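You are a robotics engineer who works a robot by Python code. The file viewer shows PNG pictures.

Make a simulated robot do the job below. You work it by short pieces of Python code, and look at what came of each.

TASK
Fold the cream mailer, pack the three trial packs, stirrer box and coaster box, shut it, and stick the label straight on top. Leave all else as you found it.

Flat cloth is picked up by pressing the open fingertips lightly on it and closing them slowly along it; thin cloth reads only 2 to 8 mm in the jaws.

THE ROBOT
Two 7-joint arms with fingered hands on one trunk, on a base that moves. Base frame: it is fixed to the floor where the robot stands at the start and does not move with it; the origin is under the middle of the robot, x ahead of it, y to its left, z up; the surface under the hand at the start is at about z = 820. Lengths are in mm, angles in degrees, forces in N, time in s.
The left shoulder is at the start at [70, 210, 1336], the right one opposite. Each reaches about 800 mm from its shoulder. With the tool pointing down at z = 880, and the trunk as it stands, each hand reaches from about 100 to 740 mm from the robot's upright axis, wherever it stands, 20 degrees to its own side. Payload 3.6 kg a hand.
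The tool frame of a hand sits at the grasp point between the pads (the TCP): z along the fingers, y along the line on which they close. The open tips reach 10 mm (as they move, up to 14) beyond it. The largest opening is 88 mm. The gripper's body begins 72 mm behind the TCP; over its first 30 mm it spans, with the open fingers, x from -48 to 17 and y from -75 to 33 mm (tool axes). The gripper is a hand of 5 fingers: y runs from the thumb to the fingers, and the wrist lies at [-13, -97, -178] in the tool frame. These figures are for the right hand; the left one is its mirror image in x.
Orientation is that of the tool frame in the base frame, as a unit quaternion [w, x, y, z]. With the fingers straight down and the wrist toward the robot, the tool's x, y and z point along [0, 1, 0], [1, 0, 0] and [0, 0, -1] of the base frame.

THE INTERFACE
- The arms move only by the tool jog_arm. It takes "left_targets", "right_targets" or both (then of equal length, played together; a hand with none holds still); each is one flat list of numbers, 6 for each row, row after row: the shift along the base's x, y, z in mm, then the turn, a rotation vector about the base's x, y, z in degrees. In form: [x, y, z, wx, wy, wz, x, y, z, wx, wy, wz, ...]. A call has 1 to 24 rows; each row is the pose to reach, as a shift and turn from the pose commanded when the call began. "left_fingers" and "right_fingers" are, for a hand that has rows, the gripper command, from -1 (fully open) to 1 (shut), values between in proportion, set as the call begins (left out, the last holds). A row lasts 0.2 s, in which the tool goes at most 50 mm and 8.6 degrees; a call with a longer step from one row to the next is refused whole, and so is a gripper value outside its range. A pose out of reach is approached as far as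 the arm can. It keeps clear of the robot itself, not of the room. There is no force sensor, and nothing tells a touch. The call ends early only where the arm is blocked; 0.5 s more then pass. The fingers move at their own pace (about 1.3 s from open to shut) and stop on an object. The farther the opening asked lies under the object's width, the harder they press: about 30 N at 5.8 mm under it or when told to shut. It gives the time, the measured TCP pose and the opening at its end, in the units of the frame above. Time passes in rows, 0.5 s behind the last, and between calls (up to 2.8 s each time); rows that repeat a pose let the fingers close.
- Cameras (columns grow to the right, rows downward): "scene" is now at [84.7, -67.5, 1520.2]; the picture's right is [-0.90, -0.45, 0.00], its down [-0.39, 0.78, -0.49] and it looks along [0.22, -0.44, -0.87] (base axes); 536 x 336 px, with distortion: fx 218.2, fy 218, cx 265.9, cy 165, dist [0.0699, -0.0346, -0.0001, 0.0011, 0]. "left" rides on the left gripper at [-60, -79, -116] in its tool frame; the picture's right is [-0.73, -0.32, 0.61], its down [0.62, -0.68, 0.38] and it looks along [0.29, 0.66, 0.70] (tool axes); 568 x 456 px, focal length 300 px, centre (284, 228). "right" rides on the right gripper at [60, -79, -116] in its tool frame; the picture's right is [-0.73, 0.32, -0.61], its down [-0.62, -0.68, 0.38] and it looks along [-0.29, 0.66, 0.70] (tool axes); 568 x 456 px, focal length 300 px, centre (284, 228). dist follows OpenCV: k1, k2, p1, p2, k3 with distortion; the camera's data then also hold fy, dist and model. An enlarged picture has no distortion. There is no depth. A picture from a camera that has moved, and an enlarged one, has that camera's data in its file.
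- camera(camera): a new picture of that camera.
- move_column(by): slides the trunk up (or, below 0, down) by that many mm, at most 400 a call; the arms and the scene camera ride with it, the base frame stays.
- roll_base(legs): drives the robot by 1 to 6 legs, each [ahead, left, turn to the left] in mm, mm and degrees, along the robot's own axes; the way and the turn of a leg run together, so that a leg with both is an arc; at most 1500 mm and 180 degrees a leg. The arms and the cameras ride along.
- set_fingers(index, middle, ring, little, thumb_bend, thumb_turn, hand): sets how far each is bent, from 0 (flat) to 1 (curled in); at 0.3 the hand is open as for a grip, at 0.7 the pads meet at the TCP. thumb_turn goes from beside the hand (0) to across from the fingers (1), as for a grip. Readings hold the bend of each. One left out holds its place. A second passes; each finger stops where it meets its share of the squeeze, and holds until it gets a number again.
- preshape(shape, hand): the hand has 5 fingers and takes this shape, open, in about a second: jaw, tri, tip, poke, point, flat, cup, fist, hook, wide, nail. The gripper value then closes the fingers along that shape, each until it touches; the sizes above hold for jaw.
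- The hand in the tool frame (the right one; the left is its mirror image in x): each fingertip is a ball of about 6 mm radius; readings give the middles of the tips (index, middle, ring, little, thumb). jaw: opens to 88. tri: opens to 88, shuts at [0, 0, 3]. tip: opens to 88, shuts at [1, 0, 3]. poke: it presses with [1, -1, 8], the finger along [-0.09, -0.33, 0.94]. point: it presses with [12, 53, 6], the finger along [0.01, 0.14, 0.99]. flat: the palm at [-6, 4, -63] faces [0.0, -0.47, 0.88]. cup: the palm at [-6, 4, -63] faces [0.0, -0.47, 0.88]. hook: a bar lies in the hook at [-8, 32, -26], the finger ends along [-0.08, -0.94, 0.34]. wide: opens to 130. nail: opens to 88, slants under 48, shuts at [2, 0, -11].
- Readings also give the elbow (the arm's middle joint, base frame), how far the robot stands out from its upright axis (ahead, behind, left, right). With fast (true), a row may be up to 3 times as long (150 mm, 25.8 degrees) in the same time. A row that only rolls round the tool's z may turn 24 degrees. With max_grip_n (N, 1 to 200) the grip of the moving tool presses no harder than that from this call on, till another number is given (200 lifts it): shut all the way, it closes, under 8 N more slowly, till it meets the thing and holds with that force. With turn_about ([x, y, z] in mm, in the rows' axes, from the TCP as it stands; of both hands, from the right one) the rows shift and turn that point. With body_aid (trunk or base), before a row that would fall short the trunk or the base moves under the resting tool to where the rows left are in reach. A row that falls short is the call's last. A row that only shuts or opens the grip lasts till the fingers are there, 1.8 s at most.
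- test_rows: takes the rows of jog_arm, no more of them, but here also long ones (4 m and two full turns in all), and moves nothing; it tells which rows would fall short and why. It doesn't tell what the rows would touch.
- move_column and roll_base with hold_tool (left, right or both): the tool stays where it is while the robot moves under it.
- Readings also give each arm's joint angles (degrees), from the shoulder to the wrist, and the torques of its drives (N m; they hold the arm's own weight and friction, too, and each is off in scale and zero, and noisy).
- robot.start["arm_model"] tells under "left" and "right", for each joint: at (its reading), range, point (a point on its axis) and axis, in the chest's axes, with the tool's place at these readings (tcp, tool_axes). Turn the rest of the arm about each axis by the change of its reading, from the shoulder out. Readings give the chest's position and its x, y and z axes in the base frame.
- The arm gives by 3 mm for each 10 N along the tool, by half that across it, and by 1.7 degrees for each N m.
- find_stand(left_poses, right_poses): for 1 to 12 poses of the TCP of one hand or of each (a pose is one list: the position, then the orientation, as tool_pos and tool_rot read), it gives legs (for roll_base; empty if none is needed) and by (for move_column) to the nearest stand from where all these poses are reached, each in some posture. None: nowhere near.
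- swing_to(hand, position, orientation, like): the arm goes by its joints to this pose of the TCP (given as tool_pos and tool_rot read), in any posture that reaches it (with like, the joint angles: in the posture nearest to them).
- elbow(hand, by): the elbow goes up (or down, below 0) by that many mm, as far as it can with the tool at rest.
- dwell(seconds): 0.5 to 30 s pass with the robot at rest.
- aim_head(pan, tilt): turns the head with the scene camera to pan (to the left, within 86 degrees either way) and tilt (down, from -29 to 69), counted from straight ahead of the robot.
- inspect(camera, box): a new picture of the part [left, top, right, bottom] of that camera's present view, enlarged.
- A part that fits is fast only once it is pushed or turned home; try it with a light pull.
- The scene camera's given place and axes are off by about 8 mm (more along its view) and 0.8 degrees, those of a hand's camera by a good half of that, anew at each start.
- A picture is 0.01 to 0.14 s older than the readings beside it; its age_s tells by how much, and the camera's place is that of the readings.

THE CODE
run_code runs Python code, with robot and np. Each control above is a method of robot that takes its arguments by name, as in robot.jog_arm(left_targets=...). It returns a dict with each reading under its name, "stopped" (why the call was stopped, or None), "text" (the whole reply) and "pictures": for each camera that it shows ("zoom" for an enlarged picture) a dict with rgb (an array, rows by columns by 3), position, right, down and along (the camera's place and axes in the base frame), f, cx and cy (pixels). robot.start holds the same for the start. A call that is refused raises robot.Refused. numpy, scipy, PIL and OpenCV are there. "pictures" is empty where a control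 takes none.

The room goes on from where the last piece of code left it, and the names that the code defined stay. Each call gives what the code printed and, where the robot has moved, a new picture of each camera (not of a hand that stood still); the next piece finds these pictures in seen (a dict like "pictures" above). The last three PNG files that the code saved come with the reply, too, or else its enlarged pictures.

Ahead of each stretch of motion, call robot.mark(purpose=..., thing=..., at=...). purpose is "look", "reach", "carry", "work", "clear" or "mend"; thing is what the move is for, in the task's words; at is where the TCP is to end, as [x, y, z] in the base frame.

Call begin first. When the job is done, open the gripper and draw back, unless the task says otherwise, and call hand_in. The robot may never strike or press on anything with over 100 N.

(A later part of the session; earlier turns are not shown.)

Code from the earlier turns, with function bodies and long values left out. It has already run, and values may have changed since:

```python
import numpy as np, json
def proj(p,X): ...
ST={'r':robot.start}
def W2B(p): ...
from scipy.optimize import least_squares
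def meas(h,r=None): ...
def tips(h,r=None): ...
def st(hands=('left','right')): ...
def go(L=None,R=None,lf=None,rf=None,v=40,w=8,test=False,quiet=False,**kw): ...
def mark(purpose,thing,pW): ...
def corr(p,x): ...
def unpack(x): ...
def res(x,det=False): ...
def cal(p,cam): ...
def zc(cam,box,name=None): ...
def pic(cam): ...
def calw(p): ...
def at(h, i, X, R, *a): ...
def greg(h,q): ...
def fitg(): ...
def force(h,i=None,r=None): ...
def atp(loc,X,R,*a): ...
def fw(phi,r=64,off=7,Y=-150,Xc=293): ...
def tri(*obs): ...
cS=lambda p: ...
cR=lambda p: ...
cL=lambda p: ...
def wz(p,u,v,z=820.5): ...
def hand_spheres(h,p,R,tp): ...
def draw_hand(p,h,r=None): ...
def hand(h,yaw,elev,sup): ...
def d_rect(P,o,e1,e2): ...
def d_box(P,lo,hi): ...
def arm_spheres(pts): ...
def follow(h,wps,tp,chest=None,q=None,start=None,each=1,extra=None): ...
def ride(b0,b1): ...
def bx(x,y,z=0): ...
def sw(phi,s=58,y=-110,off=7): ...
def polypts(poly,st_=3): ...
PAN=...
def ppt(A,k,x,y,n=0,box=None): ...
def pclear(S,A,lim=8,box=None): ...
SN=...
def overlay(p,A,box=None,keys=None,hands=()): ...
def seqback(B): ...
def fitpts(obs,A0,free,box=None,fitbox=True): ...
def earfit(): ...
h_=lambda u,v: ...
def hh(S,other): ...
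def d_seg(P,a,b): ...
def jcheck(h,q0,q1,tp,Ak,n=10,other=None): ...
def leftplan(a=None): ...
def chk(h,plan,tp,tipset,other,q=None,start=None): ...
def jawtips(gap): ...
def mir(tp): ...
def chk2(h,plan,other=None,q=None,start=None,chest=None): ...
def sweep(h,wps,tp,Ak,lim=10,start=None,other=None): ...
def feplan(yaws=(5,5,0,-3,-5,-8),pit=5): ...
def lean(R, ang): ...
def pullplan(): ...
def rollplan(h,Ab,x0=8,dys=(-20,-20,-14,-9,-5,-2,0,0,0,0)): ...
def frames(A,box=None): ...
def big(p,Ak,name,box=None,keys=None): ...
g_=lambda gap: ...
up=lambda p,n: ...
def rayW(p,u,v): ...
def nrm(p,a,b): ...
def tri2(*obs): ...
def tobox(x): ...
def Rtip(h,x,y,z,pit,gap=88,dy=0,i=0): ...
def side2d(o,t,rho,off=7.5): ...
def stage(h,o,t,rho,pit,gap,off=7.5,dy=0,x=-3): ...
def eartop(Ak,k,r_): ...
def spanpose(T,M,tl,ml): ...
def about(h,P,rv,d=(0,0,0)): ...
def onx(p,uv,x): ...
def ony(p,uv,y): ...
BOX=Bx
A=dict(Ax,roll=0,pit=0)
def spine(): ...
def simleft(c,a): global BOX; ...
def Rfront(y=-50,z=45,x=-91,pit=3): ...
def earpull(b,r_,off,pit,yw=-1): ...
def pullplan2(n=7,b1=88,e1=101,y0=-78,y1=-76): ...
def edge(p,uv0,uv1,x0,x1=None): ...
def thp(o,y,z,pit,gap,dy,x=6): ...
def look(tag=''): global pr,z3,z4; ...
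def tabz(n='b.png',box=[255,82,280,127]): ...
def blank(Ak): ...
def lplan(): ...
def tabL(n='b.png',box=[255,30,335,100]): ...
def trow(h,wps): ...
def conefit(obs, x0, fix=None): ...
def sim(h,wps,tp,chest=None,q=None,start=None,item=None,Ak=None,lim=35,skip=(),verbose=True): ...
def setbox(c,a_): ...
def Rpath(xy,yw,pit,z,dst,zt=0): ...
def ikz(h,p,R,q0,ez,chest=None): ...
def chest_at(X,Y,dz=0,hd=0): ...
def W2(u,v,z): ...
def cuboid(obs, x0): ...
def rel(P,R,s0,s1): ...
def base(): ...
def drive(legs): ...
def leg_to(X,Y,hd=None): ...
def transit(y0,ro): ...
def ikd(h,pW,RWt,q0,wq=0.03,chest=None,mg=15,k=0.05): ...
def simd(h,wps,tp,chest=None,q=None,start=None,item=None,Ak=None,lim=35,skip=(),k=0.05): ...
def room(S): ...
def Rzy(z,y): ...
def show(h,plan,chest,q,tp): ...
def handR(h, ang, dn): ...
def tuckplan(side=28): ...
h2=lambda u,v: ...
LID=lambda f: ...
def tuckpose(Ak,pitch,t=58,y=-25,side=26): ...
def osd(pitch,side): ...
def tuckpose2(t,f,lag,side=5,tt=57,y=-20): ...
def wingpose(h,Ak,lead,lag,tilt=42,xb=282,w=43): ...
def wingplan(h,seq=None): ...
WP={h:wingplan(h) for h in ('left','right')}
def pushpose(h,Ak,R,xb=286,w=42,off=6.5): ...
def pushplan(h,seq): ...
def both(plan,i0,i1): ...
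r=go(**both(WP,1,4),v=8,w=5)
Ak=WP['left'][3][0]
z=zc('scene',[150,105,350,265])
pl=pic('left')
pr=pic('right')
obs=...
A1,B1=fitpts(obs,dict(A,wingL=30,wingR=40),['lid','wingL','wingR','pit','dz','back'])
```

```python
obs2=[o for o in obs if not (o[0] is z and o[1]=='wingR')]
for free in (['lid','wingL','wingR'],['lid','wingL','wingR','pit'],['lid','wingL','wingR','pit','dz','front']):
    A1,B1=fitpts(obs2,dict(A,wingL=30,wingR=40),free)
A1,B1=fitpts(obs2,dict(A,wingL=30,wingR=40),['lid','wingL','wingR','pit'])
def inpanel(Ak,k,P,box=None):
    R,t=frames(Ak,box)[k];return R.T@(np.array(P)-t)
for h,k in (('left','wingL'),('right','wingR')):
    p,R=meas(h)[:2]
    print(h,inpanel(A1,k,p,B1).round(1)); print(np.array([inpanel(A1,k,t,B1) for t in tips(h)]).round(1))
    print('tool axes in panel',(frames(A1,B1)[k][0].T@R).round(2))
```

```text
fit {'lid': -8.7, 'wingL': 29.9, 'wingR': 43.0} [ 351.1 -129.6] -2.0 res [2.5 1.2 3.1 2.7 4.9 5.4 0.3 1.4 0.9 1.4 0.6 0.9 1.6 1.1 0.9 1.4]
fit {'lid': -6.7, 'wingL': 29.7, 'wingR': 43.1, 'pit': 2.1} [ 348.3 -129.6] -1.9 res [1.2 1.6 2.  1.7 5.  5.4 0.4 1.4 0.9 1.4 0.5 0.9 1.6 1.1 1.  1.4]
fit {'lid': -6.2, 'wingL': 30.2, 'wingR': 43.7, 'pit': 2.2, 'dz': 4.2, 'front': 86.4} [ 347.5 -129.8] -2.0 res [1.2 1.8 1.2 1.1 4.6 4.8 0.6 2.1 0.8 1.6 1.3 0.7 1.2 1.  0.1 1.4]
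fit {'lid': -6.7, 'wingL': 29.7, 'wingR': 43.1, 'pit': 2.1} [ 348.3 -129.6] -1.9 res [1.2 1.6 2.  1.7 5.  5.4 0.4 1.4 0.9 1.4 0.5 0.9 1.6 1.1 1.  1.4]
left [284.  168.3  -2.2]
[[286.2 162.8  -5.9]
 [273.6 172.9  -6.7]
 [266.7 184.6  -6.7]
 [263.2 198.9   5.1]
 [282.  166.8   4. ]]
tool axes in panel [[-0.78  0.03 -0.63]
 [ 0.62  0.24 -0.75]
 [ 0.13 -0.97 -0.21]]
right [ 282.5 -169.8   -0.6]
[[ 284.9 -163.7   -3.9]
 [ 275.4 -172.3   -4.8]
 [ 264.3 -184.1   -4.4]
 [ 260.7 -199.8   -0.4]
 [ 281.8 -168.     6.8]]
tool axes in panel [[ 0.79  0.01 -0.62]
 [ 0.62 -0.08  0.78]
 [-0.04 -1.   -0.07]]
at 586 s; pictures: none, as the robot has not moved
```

```python
for k,sg in (('wingL',1),('wingR',-1)):
    par,o,ax,ol=PAN[k];PAN[k]=(par,(0,sg*121.5),ax,ol)
A1,B1=fitpts(obs2,dict(A,wingL=30,wingR=40),['lid','wingL','wingR','pit'])
for h,k in (('left','wingL'),('right','wingR')):
    p,R=meas(h)[:2];print(h,inpanel(A1,k,p+R@[0,0,2.5],B1).round(1))
A.update(A1);A['pit']=0;BOX.update(B1);BOX['c']=np.array([353.,-129.]);BOX['a']=-2.2
OFF={'left':np.array([-1.,-1,0]),'right':np.array([1.,1,0])}
def wingplan2(h,seq,xb,w,tilt=41):
    out=[]
    for t,f,ld,lg in seq:
        Ak=dict(A,wingL=t,wingR=t,lid=LID(f));out.append((Ak,)+wingpose(h,Ak,ld,lg,tilt,xb,w))
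    return out
SEQ2=[(46,98,2,3),(57,96,0,7),(70,94,-1,12),(82,92,-2,17),(92,90,-3,20),(100,88,-4,22)]
WP={'left':wingplan2('left',SEQ2,282.5,43.5),'right':wingplan2('right',SEQ2,281,44.5)}
for h in WP:
    tp=np.array(ST['r'][h+'_fingertips']);print(h,meas(h)[0].round(1))
    show(h,WP[h],None,ST['r'][h+'_joint angles'],tp)
```

```text
fit {'lid': -6.8, 'wingL': 29.2, 'wingR': 42.5, 'pit': 2.1} [ 348.3 -129.6] -2.0 res [1.2 1.6 2.  1.7 5.  5.4 0.2 1.4 0.8 1.5 0.6 0.9 1.6 1.  0.7 1.4]
left [282.4 166.3  -2.9]
right [ 280.9 -167.5   -1.2]
left [ 448.3   30.5 1020.8]
[ 432.   22. 1023.] [-11   7  -2 120   4 -59  67] e0 wr [ 283.   61. 1155.] elb [-1.000e+00  8.200e+01  1.091e+03] {} {'wingL': (-4, 'ix_t')}
[ 422.   16. 1023.] [-14   1  -3 122  -4 -59  71] e0 wr [ 269.   41. 1154.] elb [ -17.   51. 1091.] {} {'wingL': (-4, 'ix_t')}
[ 413.    7. 1022.] [-17  -7  -3 123 -15 -57  77] e0 wr [ 257.   14. 1151.] elb [ -31.    7. 1096.] {} {'wingL': (-5, 'ix_t')}
[ 406.   -2. 1021.] [-19 -10  -6 123 -24 -56  88] e0 wr [ 247.   -9. 1147.] elb [ -42.   -7. 1101.] {} {'wingL': (-5, 'ix_t')}
[ 401.  -10. 1019.] [-21 -10 -10 122 -34 -55 101] e0 wr [ 240.  -31. 1141.] elb [ -50.  -11. 1104.] {} {'wingL': (-5, 'ix_t')}
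[ 397.  -16. 1018.] [-22 -10 -14 121 -42 -56 113] e0 wr [ 235.  -50. 1135.] elb [ -54.  -11. 1105.] {} {'wingL': (-5, 'ix_t')}
right [ 426.4 -289.9 1021.4]
[ 419. -286. 1022.] [ -1  31 -36 122 -12 -68 116] e0 wr [ 268. -314. 1154.] elb [  57. -515. 1125.] {} {'wingR': (-4, 'ix_t')}
[ 410. -279. 1021.] [ -5  24 -33 123 -20 -71 117] e0 wr [ 255. -293. 1152.] elb [  35. -480. 1109.] {} {'wingR': (-4, 'ix_t')}
[ 401. -269. 1021.] [-11  12 -29 122 -31 -72 116] e0 wr [ 245. -265. 1150.] elb [   3. -420. 1094.] {} {'wingR': (-4, 'ix_t')}
[ 395. -260. 1019.] [-15   2 -27 120 -40 -69 118] e0 wr [ 237. -241. 1146.] elb [ -21. -368. 1094.] {} {'wingR': (-4, 'ix_t')}
[ 391. -251. 1018.] [-18  -5 -27 118 -49 -67 124] e0 wr [ 232. -218. 1140.] elb [ -35. -332. 1099.] {} {'wingR': (-5, 'ix_t')}
[ 387. -245. 1016.] [-19  -9 -28 115 -57 -67 132] e0 wr [ 228. -199. 1133.] elb [ -40. -313. 1103.] {} {'wingR': (-5, 'ix_t')}
at 586 s; pictures: none, as the robot has not moved
```

```python
mark('work','lid wings of the mailer',WP['right'][2][1])
go(**both(WP,0,3),v=8,w=4)
z=zc('scene',[150,105,350,265]); pl=pic('left'); pr=pic('right')
Ak=WP['left'][2][0]
big(z,Ak,'z.png',None,['base','front','back','lid','tuck','wingL','wingR']);big(pl,Ak,'pl.png',None,['lid','tuck','wingL','back']);big(pr,Ak,'pr.png',None,['lid','tuck','wingR','back'])
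for h in ['left','right']: print(h,force(h))
```

```text
t 588.6 stopped None
left W [ 414.2    5.2 1022.3] off [ 2.3 -0.7  0.2] [ 0.8 -0.4 -0. ] w 0.2 jaw q [-16   6 -11 124 -17 -60  93] elb [ -25.   74. 1096.]
right W [ 400.5 -269.4 1021.1] off [-1.7 -1.   0.4] [-0.1  0.4 -0.5] w 1.4 jaw q [ -7  18 -35 122 -29 -77 123] elb [  24. -451. 1100.]
left (array([-7.4, -6.2,  5.8]), array([-2.9, -1.5,  3.1,  0.1,  1.5,  1.3, -2. ]))
right (array([-2.6,  5.8,  3.3]), array([-2.3,  0.6, -1.3, -0.8, -1.8,  1. , -1.9]))
at 589 s; pictures: scene, right, left, z.png, pl.png, pr.png
```

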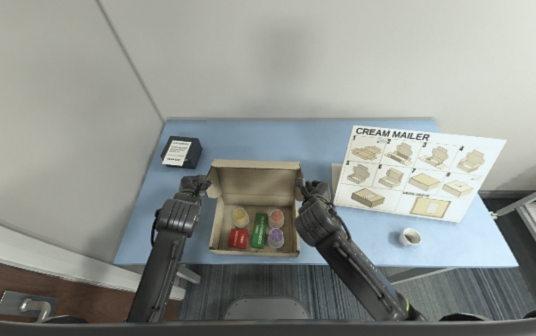

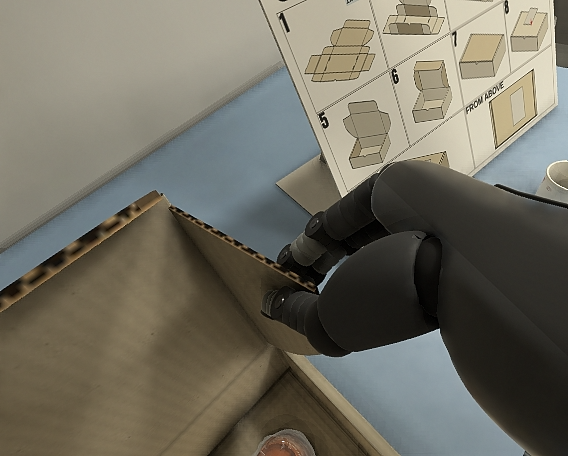

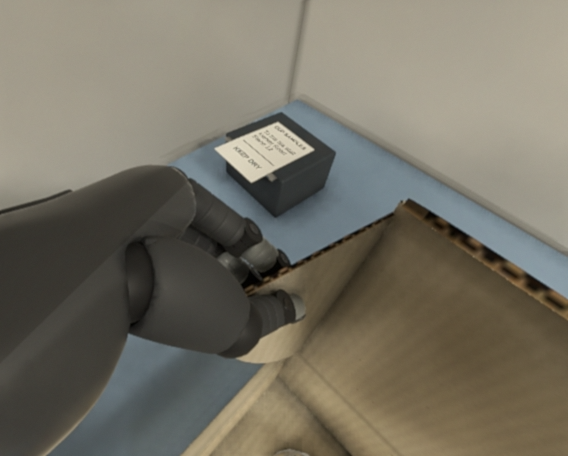

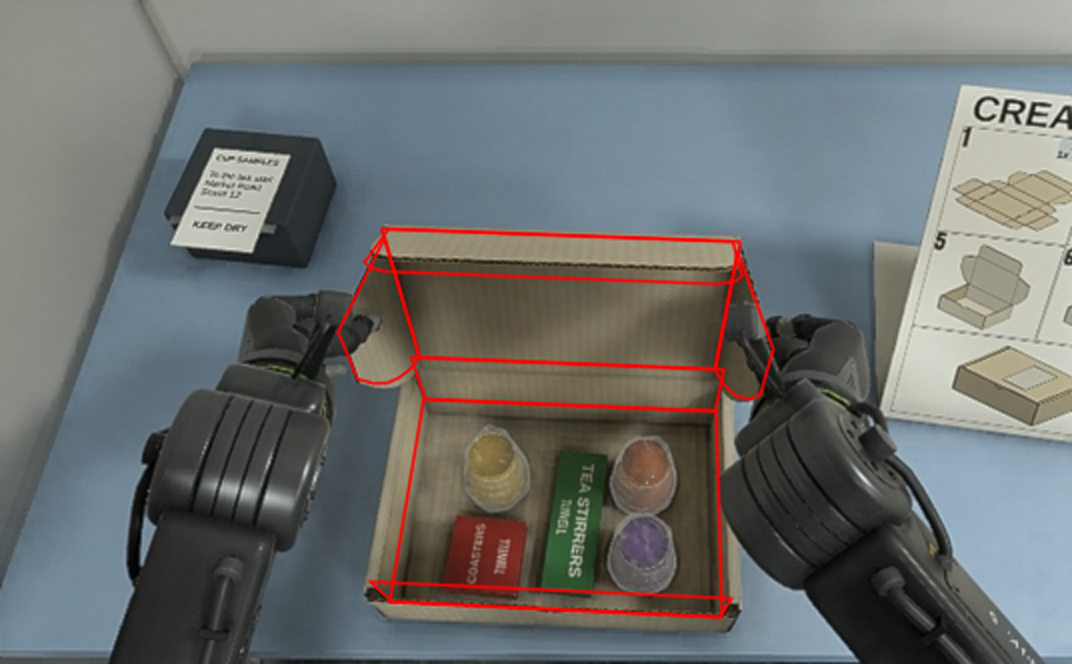

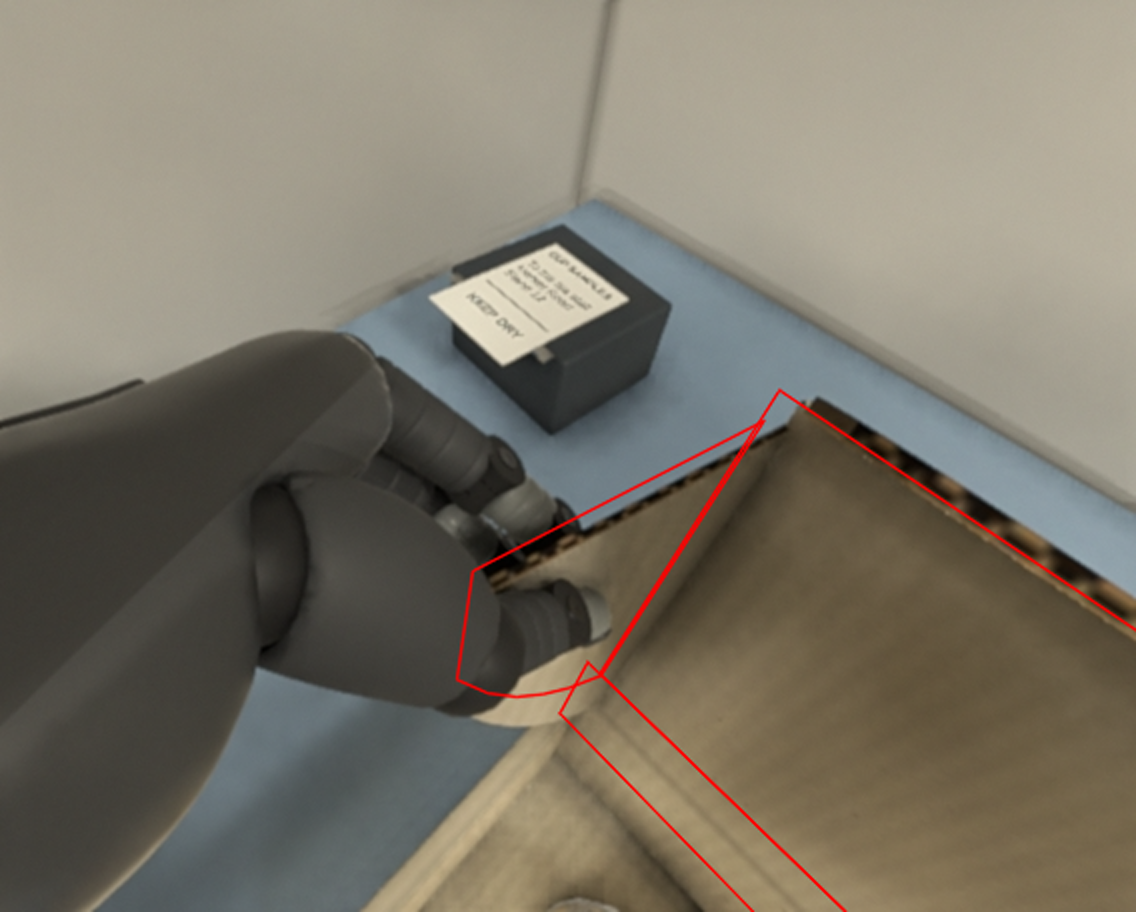

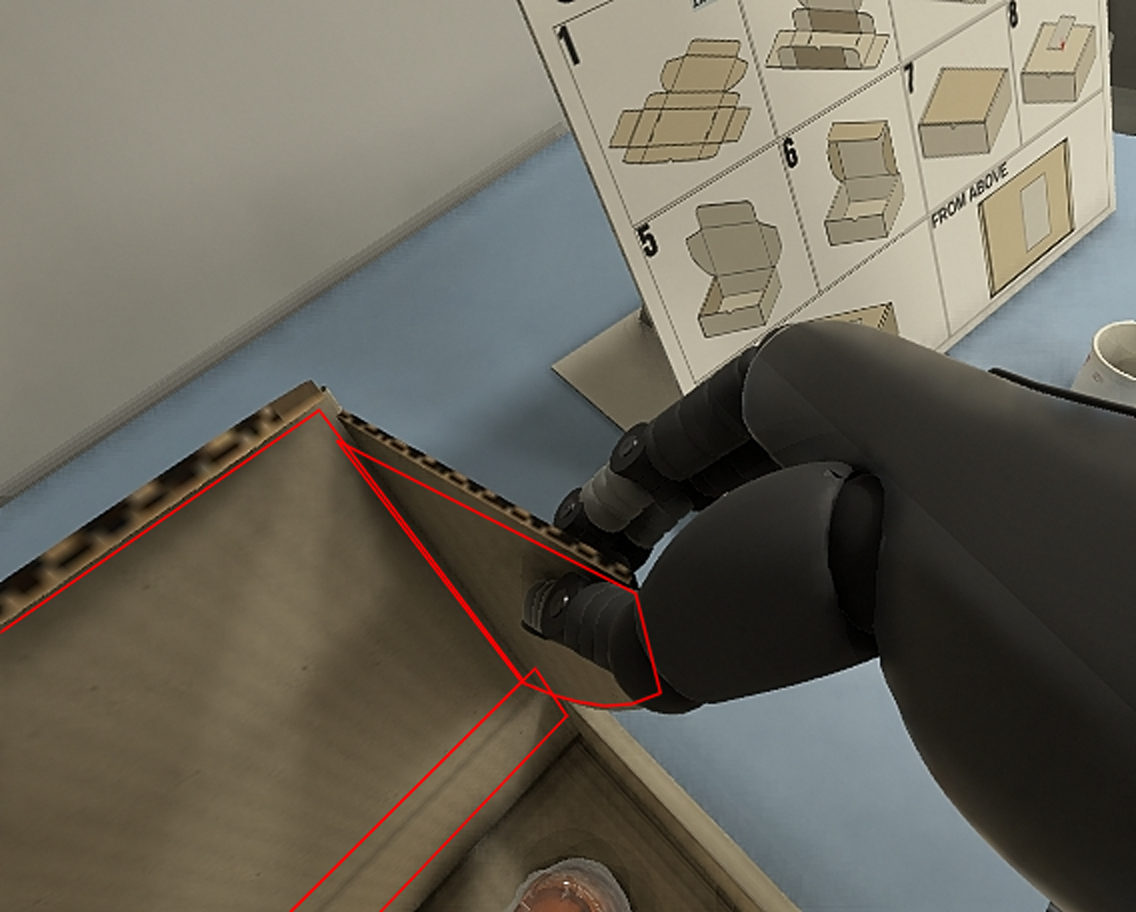

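```python
up(z,'z.png'); up(pl,'pl.png'); up(pr,'pr.png')
```

```text
at 589 s; pictures: z.png, pl.png, pr.png
```

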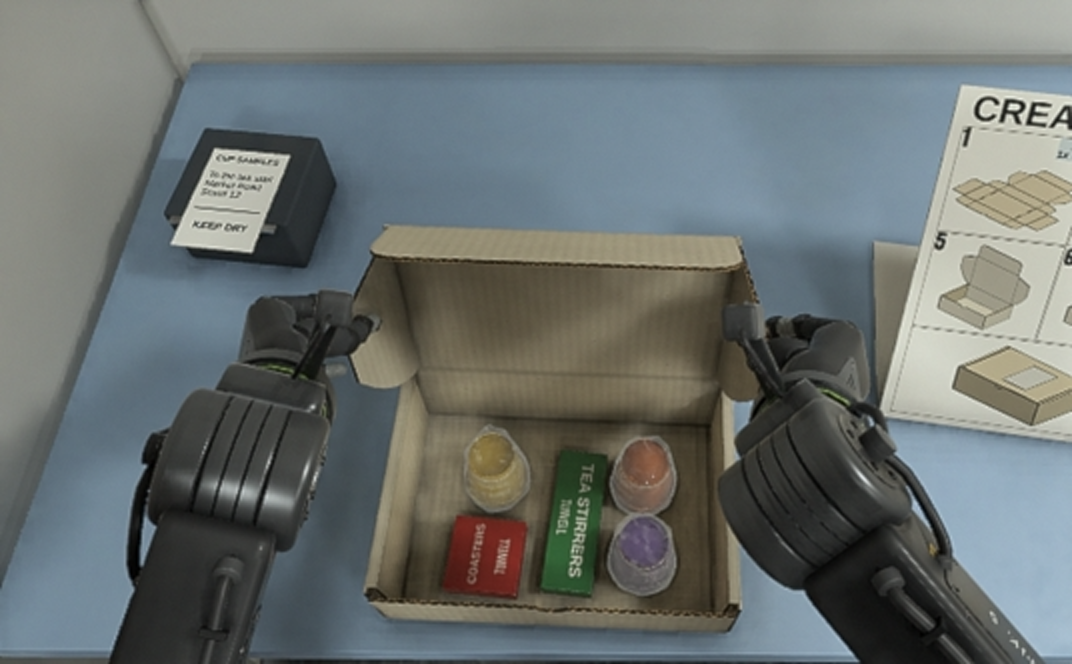

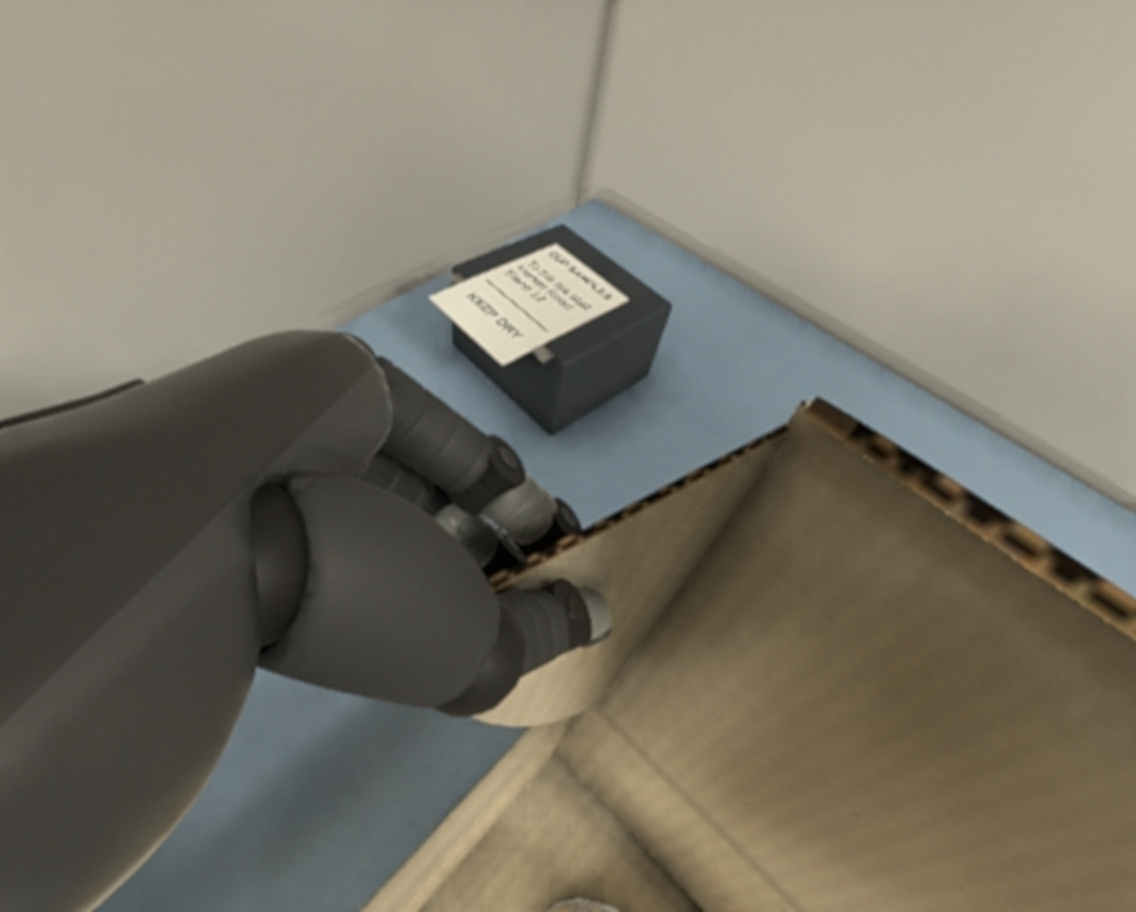

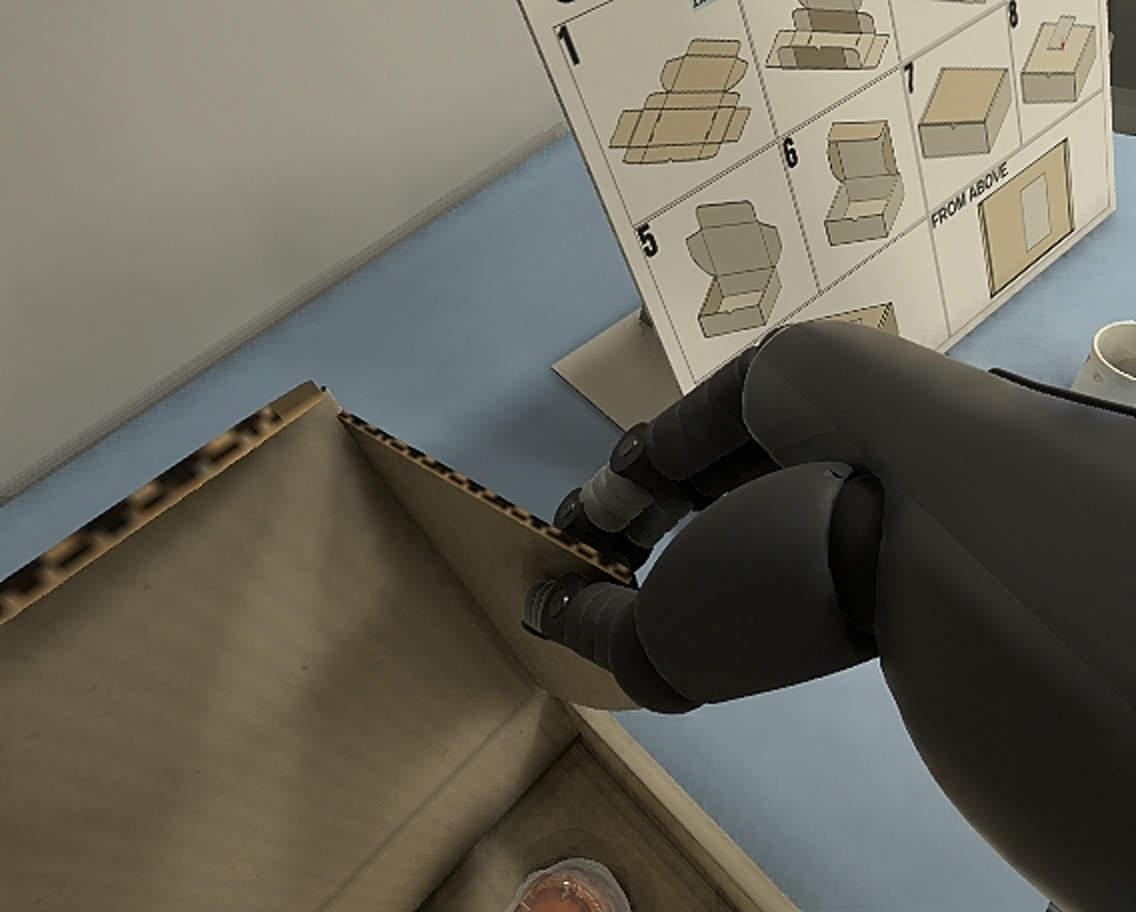

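```python
obs=[(z,'base',(-89,133),h2(385,618)),(z,'base',(-89,-133),h2(729,632)),
(z,'front',(-164.5,130),h2(368,593)),(z,'front',(-164.5,-130),h2(738,611)),
(z,'lid',(165,120),h2(419,369)),
(z,'lid',(333,122),h2(386,227)),(z,'lid',(333,-122),h2(740,239)),
(z,'wingL',(240,191),h2(358,381)),
(pl,'lid',(333,122),h2(805,404)),(pl,'wingL',(302,191),h2(480,592)),(pl,'lid',(165,121.5),h2(594,708)),
(pr,'lid',(333,-122),h2(325,389)),(pr,'wingR',(302,-191),h2(634,586)),(pr,'lid',(165,-121.5),h2(540,688))]
A1,B1=fitpts(obs,dict(A,wingL=60,wingR=70),['lid','wingL','wingR','pit'])
for h,k in (('left','wingL'),('right','wingR')):
    p,R=meas(h)[:2];print(h,inpanel(A1,k,p+R@[0,0,2.5],B1).round(1));print(np.array([inpanel(A1,k,t,B1) for t in tips(h)]).round(1))
    print('tool axes in panel',(frames(A1,B1)[k][0].T@R).round(2))
print(ST['r']['text'][-1500:])
```

```text
fit {'lid': -4.6, 'wingL': 70.5, 'wingR': 72.5, 'pit': 1.9} [ 340.1 -132. ] -1.9 res [1.5 0.9 1.8 1.6 3.7 0.6 1.3 1.6 2.5 2.6 3.1 3.  0.3 2.6]
left [281.1 163.9  -3. ]
[[284.7 159.6  -6.4]
 [271.8 170.7  -5.6]
 [264.5 180.3  -9.2]
 [260.7 196.3  -7.4]
 [283.3 164.8   3.8]]
tool axes in panel [[-0.8  -0.08 -0.6 ]
 [ 0.6  -0.19 -0.78]
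 [-0.05 -0.98  0.2 ]]
right [ 279.2 -166.4    1. ]
[[ 283.4 -163.2   -1.9]
 [ 273.4 -170.8   -3. ]
 [ 263.2 -183.    -1.8]
 [ 258.1 -197.2   -5.6]
 [ 282.2 -168.7    7.2]]
tool axes in panel [[ 0.8  -0.1  -0.6 ]
 [ 0.6   0.21  0.77]
 [ 0.05 -0.97  0.23]]
t: 588.6
left_tool_pos: [392.4, -132.7, 1022.3]
left_tool_rot: [0.321, 0.369, 0.841, -0.233]
left_width: 0.2
left_shape: jaw
left_bend: [0.71, 0.71, 0.71, 0.72, 0.69, 1.0]
left_fingertips: [[-5.3, 3.9, 3.0], [11.6, 2.0, 2.2], [23.3, 4.3, -1.6], [35.9, -0.3, -11.4], [-1.6, -7.0, 1.9]]
left_joint angles: [-15.9, 5.8, -11.3, 123.5, -17.1, -60.2, 92.6]
left_joint torques: [2.43, -0.44, -4.03, 5.85, 0.75, 0.82, 0.13]
left_elbow: [1.0, 77.6, 1096.4]
right_tool_pos: [288.3, -387.1, 1021.1]
right_tool_rot: [-0.105, 0.918, 0.026, 0.381]
right_width: 1.4
right_shape: jaw
right_bend: [0.71, 0.71, 0.72, 0.72, 0.67, 1.0]
right_fingertips: [[5.1, 3.1, 1.8], [-7.5, 3.6, 1.7], [-22.9, 0.9, -1.3], [-35.7, 2.1, -10.0], [1.3, -6.8, 0.4]]
right_joint angles: [-6.8, 17.8, -35.4, 122.4, -29.4, -76.8, 123.2]
right_joint torques: [4.11, -1.15, -1.13, 5.51, 0.34, 1.2, 0.15]
right_elbow: [-127.4, -433.0, 1099.6]
left joints allow a turn about the tool's z of: [330.0, -20.0]
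right joints allow a turn about the tool's z of: [20.0, -210.0]
trunk travel left (down, up): [-932.0, 8.0]
robot x, y, heading: [-88.3, -143.4, -18.6]
stands out: [468.0, 267.0, 291.0, 358.0]
chest position: [-88.3, -143.4, 1395.9]
chest axes: [[0.9471, -0.321, -0.0009], [0.321, 0.9471, 0.0], [0.0009, -0.0003, 1.0]]
head pan, tilt: [-0.1, 55.0]
at 589 s; pictures: none, as the robot has not moved
```

```python
A1,B1=fitpts(obs,dict(A,wingL=60,wingR=70,pit=0),['lid','wingL','wingR'])
PW={}
for h,k in (('left','wingL'),('right','wingR')):
    p,R=meas(h)[:2];x=inpanel(A1,k,p+R@[0,0,2.5],B1);PW[h]=(x[0],abs(x[1])-123);print(h,x.round(1))
A.update(A1);BOX.update(B1);c0=BOX['c'].copy()
OFF={'left':np.array([-1.5,0,0]),'right':np.array([1.,0.5,0])}
WP={'left':[],'right':[]}
for (t,f,ld,lg),dx in zip([(82,95,-2,16),(91,93,-4,19),(99,91,-6,21)],(12,26,40)):
    BOX['c']=c0+[dx,0]
    for h in WP: WP[h]+=wingplan2(h,[(t,f,ld,lg)],*PW[h])
for h in WP:
    tp=np.array(ST['r'][h+'_fingertips']);print(h,meas(h)[0].round(1))
    show(h,WP[h],None,ST['r'][h+'_joint angles'],tp)
def hh(pL,RL,pR,RR,tl=None,tr=None):
    a=hand_spheres('left',pL,RL,ST['r']['left_fingertips'] if tl is None else tl);b=hand_spheres('right',pR,RR,ST['r']['right_fingertips'] if tr is None else tr)
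    d=np.linalg.norm(a[:,None,:3]-b[None,:,:3],axis=2)-a[:,None,3]-b[None,:,3];i,j=np.unravel_index(d.argmin(),d.shape);return round(d.min()),SN[i],SN[j]
for i in range(3): print(hh(*WP['left'][i][1:],*WP['right'][i][1:]))
```

```text
fit {'lid': -6.5, 'wingL': 70.6, 'wingR': 72.4} [ 342.6 -132. ] -2.0 res [2.9 0.6 2.8 1.2 3.6 0.5 1.2 1.6 2.5 2.6 3.2 3.  0.2 2.7]
left [280.9 163.9  -3. ]
right [ 279.1 -166.3    0.9]
left [ 414.2    5.2 1022.3]
[ 416.   -6. 1021.] [-14  -2 -12 122 -26 -65  97] e0 wr [ 264.  -16. 1155.] elb [ -18.   32. 1092.] {} {'wingL': (-5, 'ix_t')}
[ 425.  -12. 1020.] [-14  -6 -13 119 -31 -63 103] e0 wr [ 270.  -32. 1150.] elb [ -14.   11. 1093.] {} {'wingL': (-4, 'mi_t')}
[ 435.  -18. 1018.] [-12  -8 -13 116 -37 -62 109] e0 wr [ 278.  -48. 1143.] elb [  -7.   -3. 1094.] {} {'wingL': (-5, 'th_p')}
right [ 400.5 -269.4 1021.1]
[ 404. -262. 1020.] [-12   2 -27 119 -37 -74 116] e0 wr [ 253. -241. 1153.] elb [  -3. -368. 1091.] {} {'wingR': (-6, 'ix_t')}
[ 414. -255. 1018.] [-13  -7 -23 116 -44 -69 117] e0 wr [ 261. -225. 1148.] elb [ -10. -323. 1096.] {} {'wingR': (-3, 'ix_t')}
[ 425. -249. 1017.] [-12 -10 -23 112 -50 -68 123] e0 wr [ 270. -208. 1142.] elb [  -2. -307. 1097.] {} {'wingR': (-4, 'ix_t')}
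(133, 'wrist', 'wrist')
(101, 'wrist', 'wrist')
(69, 'wrist', 'wrist')
at 589 s; pictures: none, as the robot has not moved
```

```python
WP={'left':[],'right':[]}
for (t,f,ld,lg),dx in zip([(82,95,-2,15),(91,93,-3,17),(99,92,-4,18)],(12,26,40)):
    BOX['c']=c0+[dx,0]
    for h in WP: WP[h]+=wingplan2(h,[(t,f,ld,lg)],*PW[h])
mark('work','lid wings of the mailer',WP['right'][2][1])
go(**both(WP,0,3),v=8,w=4)
z=zc('scene',[150,105,350,265]); pl=pic('left'); pr=pic('right')
Ak=WP['left'][2][0]
up(z,'z.png'); up(pl,'pl.png'); up(pr,'pr.png')
for h in ['left','right']: print(h,force(h))
```

```text
t 590.5 stopped None
left W [ 435.7  -16.  1019.2] off [0.3 2.3 0. ] [ 1.2 -0.2  0.5] w 0.2 jaw q [ -9  -2 -20 114 -43 -71 120] elb [  11.   20. 1092.]
right W [ 423.7 -249.5 1019.2] off [-3.8 -1.4  1.7] [-0.6  0.4 -0.6] w 2.3 jaw q [ -6  -4 -32 110 -50 -82 132] elb [  32. -337. 1089.]
left (array([ -3.7, -12.5,   2.3]), array([-1.9, -2.4, -0.1, -0.9, -1.4,  0.9, -2.1]))
right (array([ 0.8, 11.5, -1.4]), array([-3.5, -0.6, -1.7, -2.6, -3. ,  1.4, -3. ]))
at 591 s; pictures: scene, right, left, z.png, pl.png, pr.png
```

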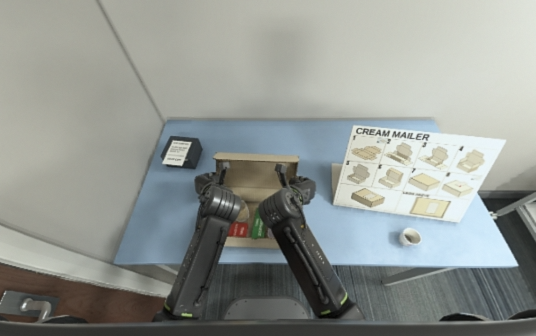

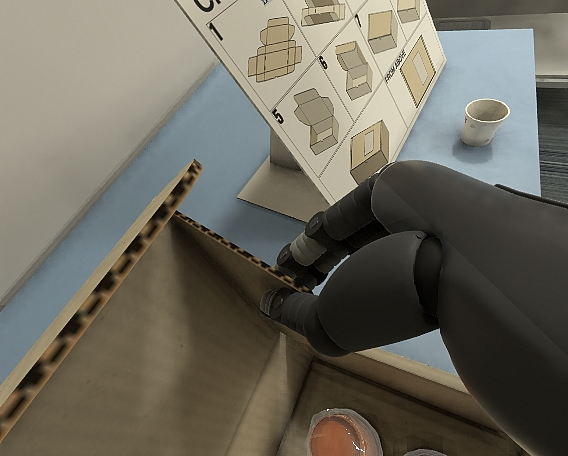

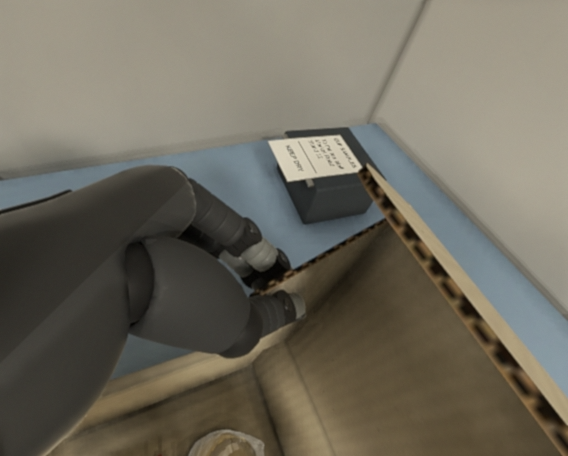

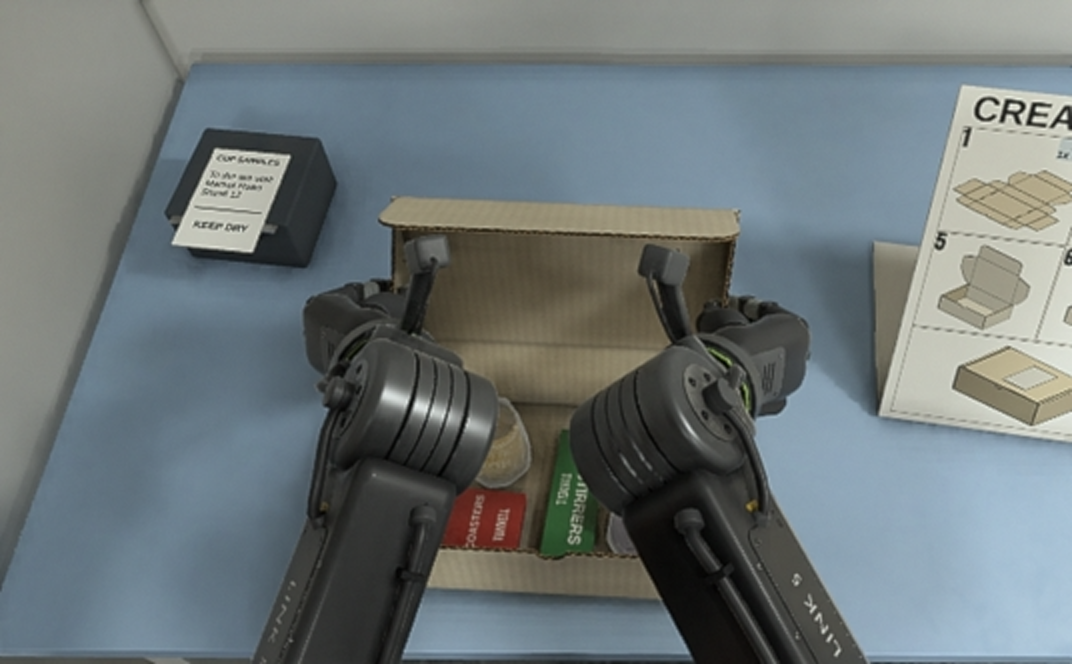

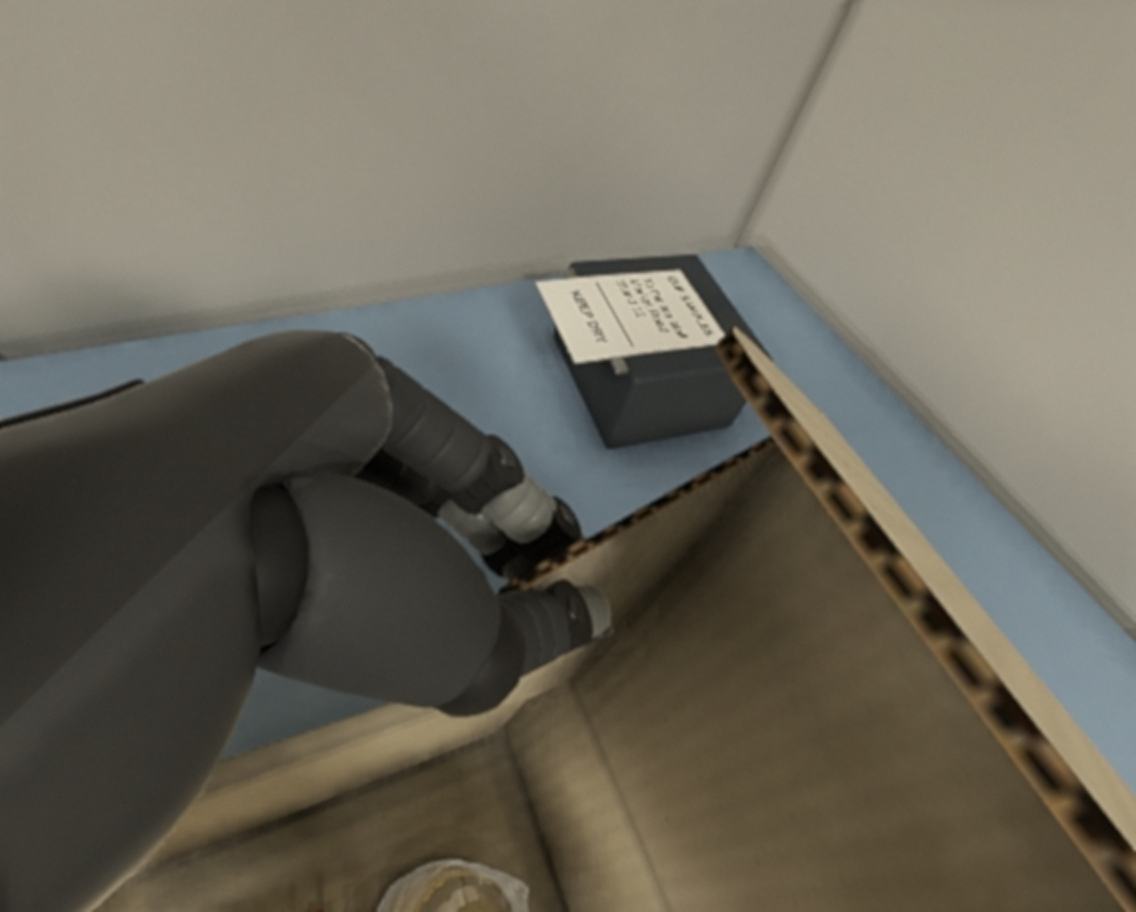

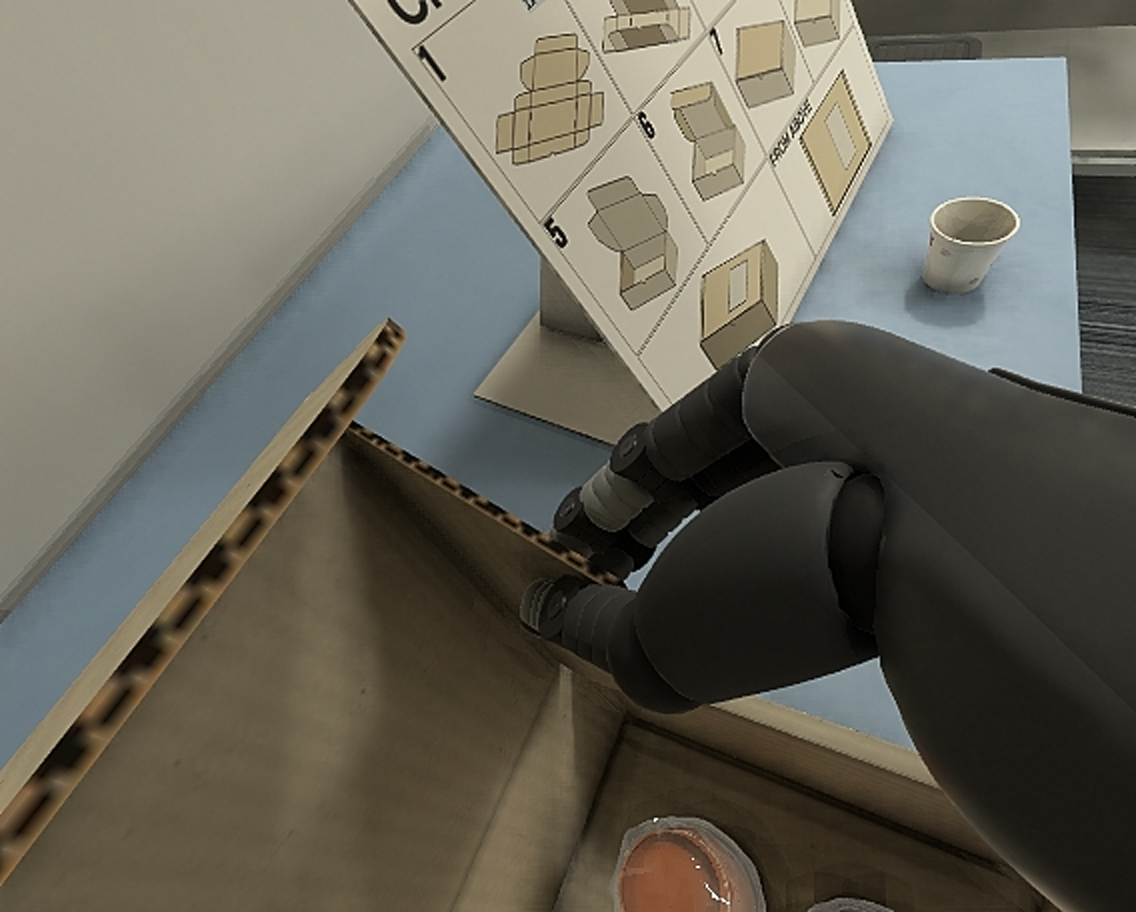

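```python
def fitl(obs,lines,A0,free,box=None,wb=.02):
    box=dict(box or BOX)
    def un(x):
        A_=dict(A0);A_.update({k:float(v) for k,v in zip(free,x[3:])});return A_,dict(c=x[:2].copy(),a=float(x[2]))
    def f(x):
        A_,b_=un(x);e=[]
        for p,k,(px_,py_),uv in obs:
            X=W2B(ppt(A_,k,px_,py_,0.8,b_));e+=list((proj(p,X)[0]-uv)*((X-p['position'])@p['along'])/p['f'])
        for p,k,a_,b2,uv in lines:
            Xa=W2B(ppt(A_,k,*a_,0.8,b_));Xb=W2B(ppt(A_,k,*b2,0.8,b_))
            d=p['along']+p['right']*(uv[0]-p['cx'])/p['f']+p['down']*(uv[1]-p['cy'])/p['f']
            n=np.cross(d,Xb-Xa);e.append((Xa-p['position'])@n/np.linalg.norm(n))
        return np.r_[e,(x-x0)*np.r_[[wb]*3,[.01]*len(free)]]
    x0=np.r_[box['c'],box['a'],[A0.get(k,0) for k in free]];s=least_squares(f,x0);n=2*len(obs)
    A_,b_=un(s.x);print('fit',{k:round(A_[k],1) for k in free},b_['c'].round(1),round(b_['a'],1),'res',np.abs(s.fun[:n]).reshape(-1,2).max(1).round(1),s.fun[n:n+len(lines)].round(1));return A_,b_
E_ft=('front',(-164.5,130),(-164.5,-130));E_fb=('base',(-89,130),(-89,-130));E_h=('lid',(165,120),(165,-120));E_bb=('base',(86,120),(86,-120));E_te=('tuck',(405,100),(405,-100))
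E_wl=('wingL',(325,122),(302,191));E_wr=('wingR',(325,-122),(302,-191))
obs=[(z,'lid',(333,122),h2(394,198)),(z,'lid',(333,-122),h2(740,210)),(z,'front',(-164.5,0),h2(555,555)),
(pl,'lid',(165,121.5),h2(570,682)),(pl,'base',(86,124),h2(505,727)),(pr,'base',(86,-124),h2(627,718)),(pr,'lid',(165,-121.5),h2(560,660)),(pr,'wingR',(325,-122),h2(345,424))]
lines=[(z,*E_ft,h2(445,549)),(z,*E_ft,h2(620,558)),(z,*E_fb,h2(435,589)),(z,*E_fb,h2(650,599)),(z,*E_h,h2(480,342)),(z,*E_h,h2(630,348)),(z,*E_bb,h2(510,403)),(z,*E_bb,h2(570,405)),
(pl,*E_wl,h2(770,442)),(pl,*E_wl,h2(520,583)),(pr,*E_wr,h2(610,580)),(z,*E_te,h2(450,228)),(z,*E_te,h2(690,237)),(pl,*E_te,h2(950,650)),(pr,*E_te,h2(150,630))]
A1,B1=fitl(obs,lines,dict(Ak),['lid','wingL','wingR','pit','tuck'])
big(z,A1,'z.png',B1,['base','front','back','lid','tuck','wingL','wingR']);big(pl,A1,'pl.png',B1,['lid','tuck','wingL','back']);big(pr,A1,'pr.png',B1,['lid','tuck','wingR','back'])
for h,k in (('left','wingL'),('right','wingR')):
    p,R=meas(h)[:2];print(h,inpanel(A1,k,p+R@[0,0,2.5],B1).round(1));print(np.array([inpanel(A1,k,t,B1) for t in tips(h)]).round(1))
    print('tool axes in panel',(frames(A1,B1)[k][0].T@R).round(2))
```

```text
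fit {'lid': 2.7, 'wingL': 97.5, 'wingR': 98.8, 'pit': 9.5, 'tuck': 59.3} [ 354.7 -133.5] -1.8 res [1.2 0.9 1.9 4.1 2.3 3.9 4.8 1.2] [-0.6 -2.1  0.8 -0.3  2.5  1.7 -1.7 -1.7  0.1 -0.  -0.   0.5 -0.5 -1.4
  1.4]
left [278.9 162.6  -3.4]
[[282.4 158.2  -6.7]
 [270.8 165.1  -8.1]
 [261.5 177.   -8. ]
 [256.7 193.6  -8.7]
 [281.5 164.    2.1]]
tool axes in panel [[-0.83 -0.16 -0.54]
 [ 0.56 -0.29 -0.78]
 [-0.03 -0.94  0.33]]
right [ 278.2 -168.     1.2]
[[ 280.5 -164.    -2.3]
 [ 270.9 -171.7   -3.8]
 [ 260.1 -181.9   -3.3]
 [ 255.3 -197.3   -6.2]
 [ 281.9 -170.1    7.1]]
tool axes in panel [[ 0.82 -0.18 -0.54]
 [ 0.57  0.3   0.76]
 [ 0.03 -0.94  0.35]]
at 591 s; pictures: z.png, pl.png, pr.png
```

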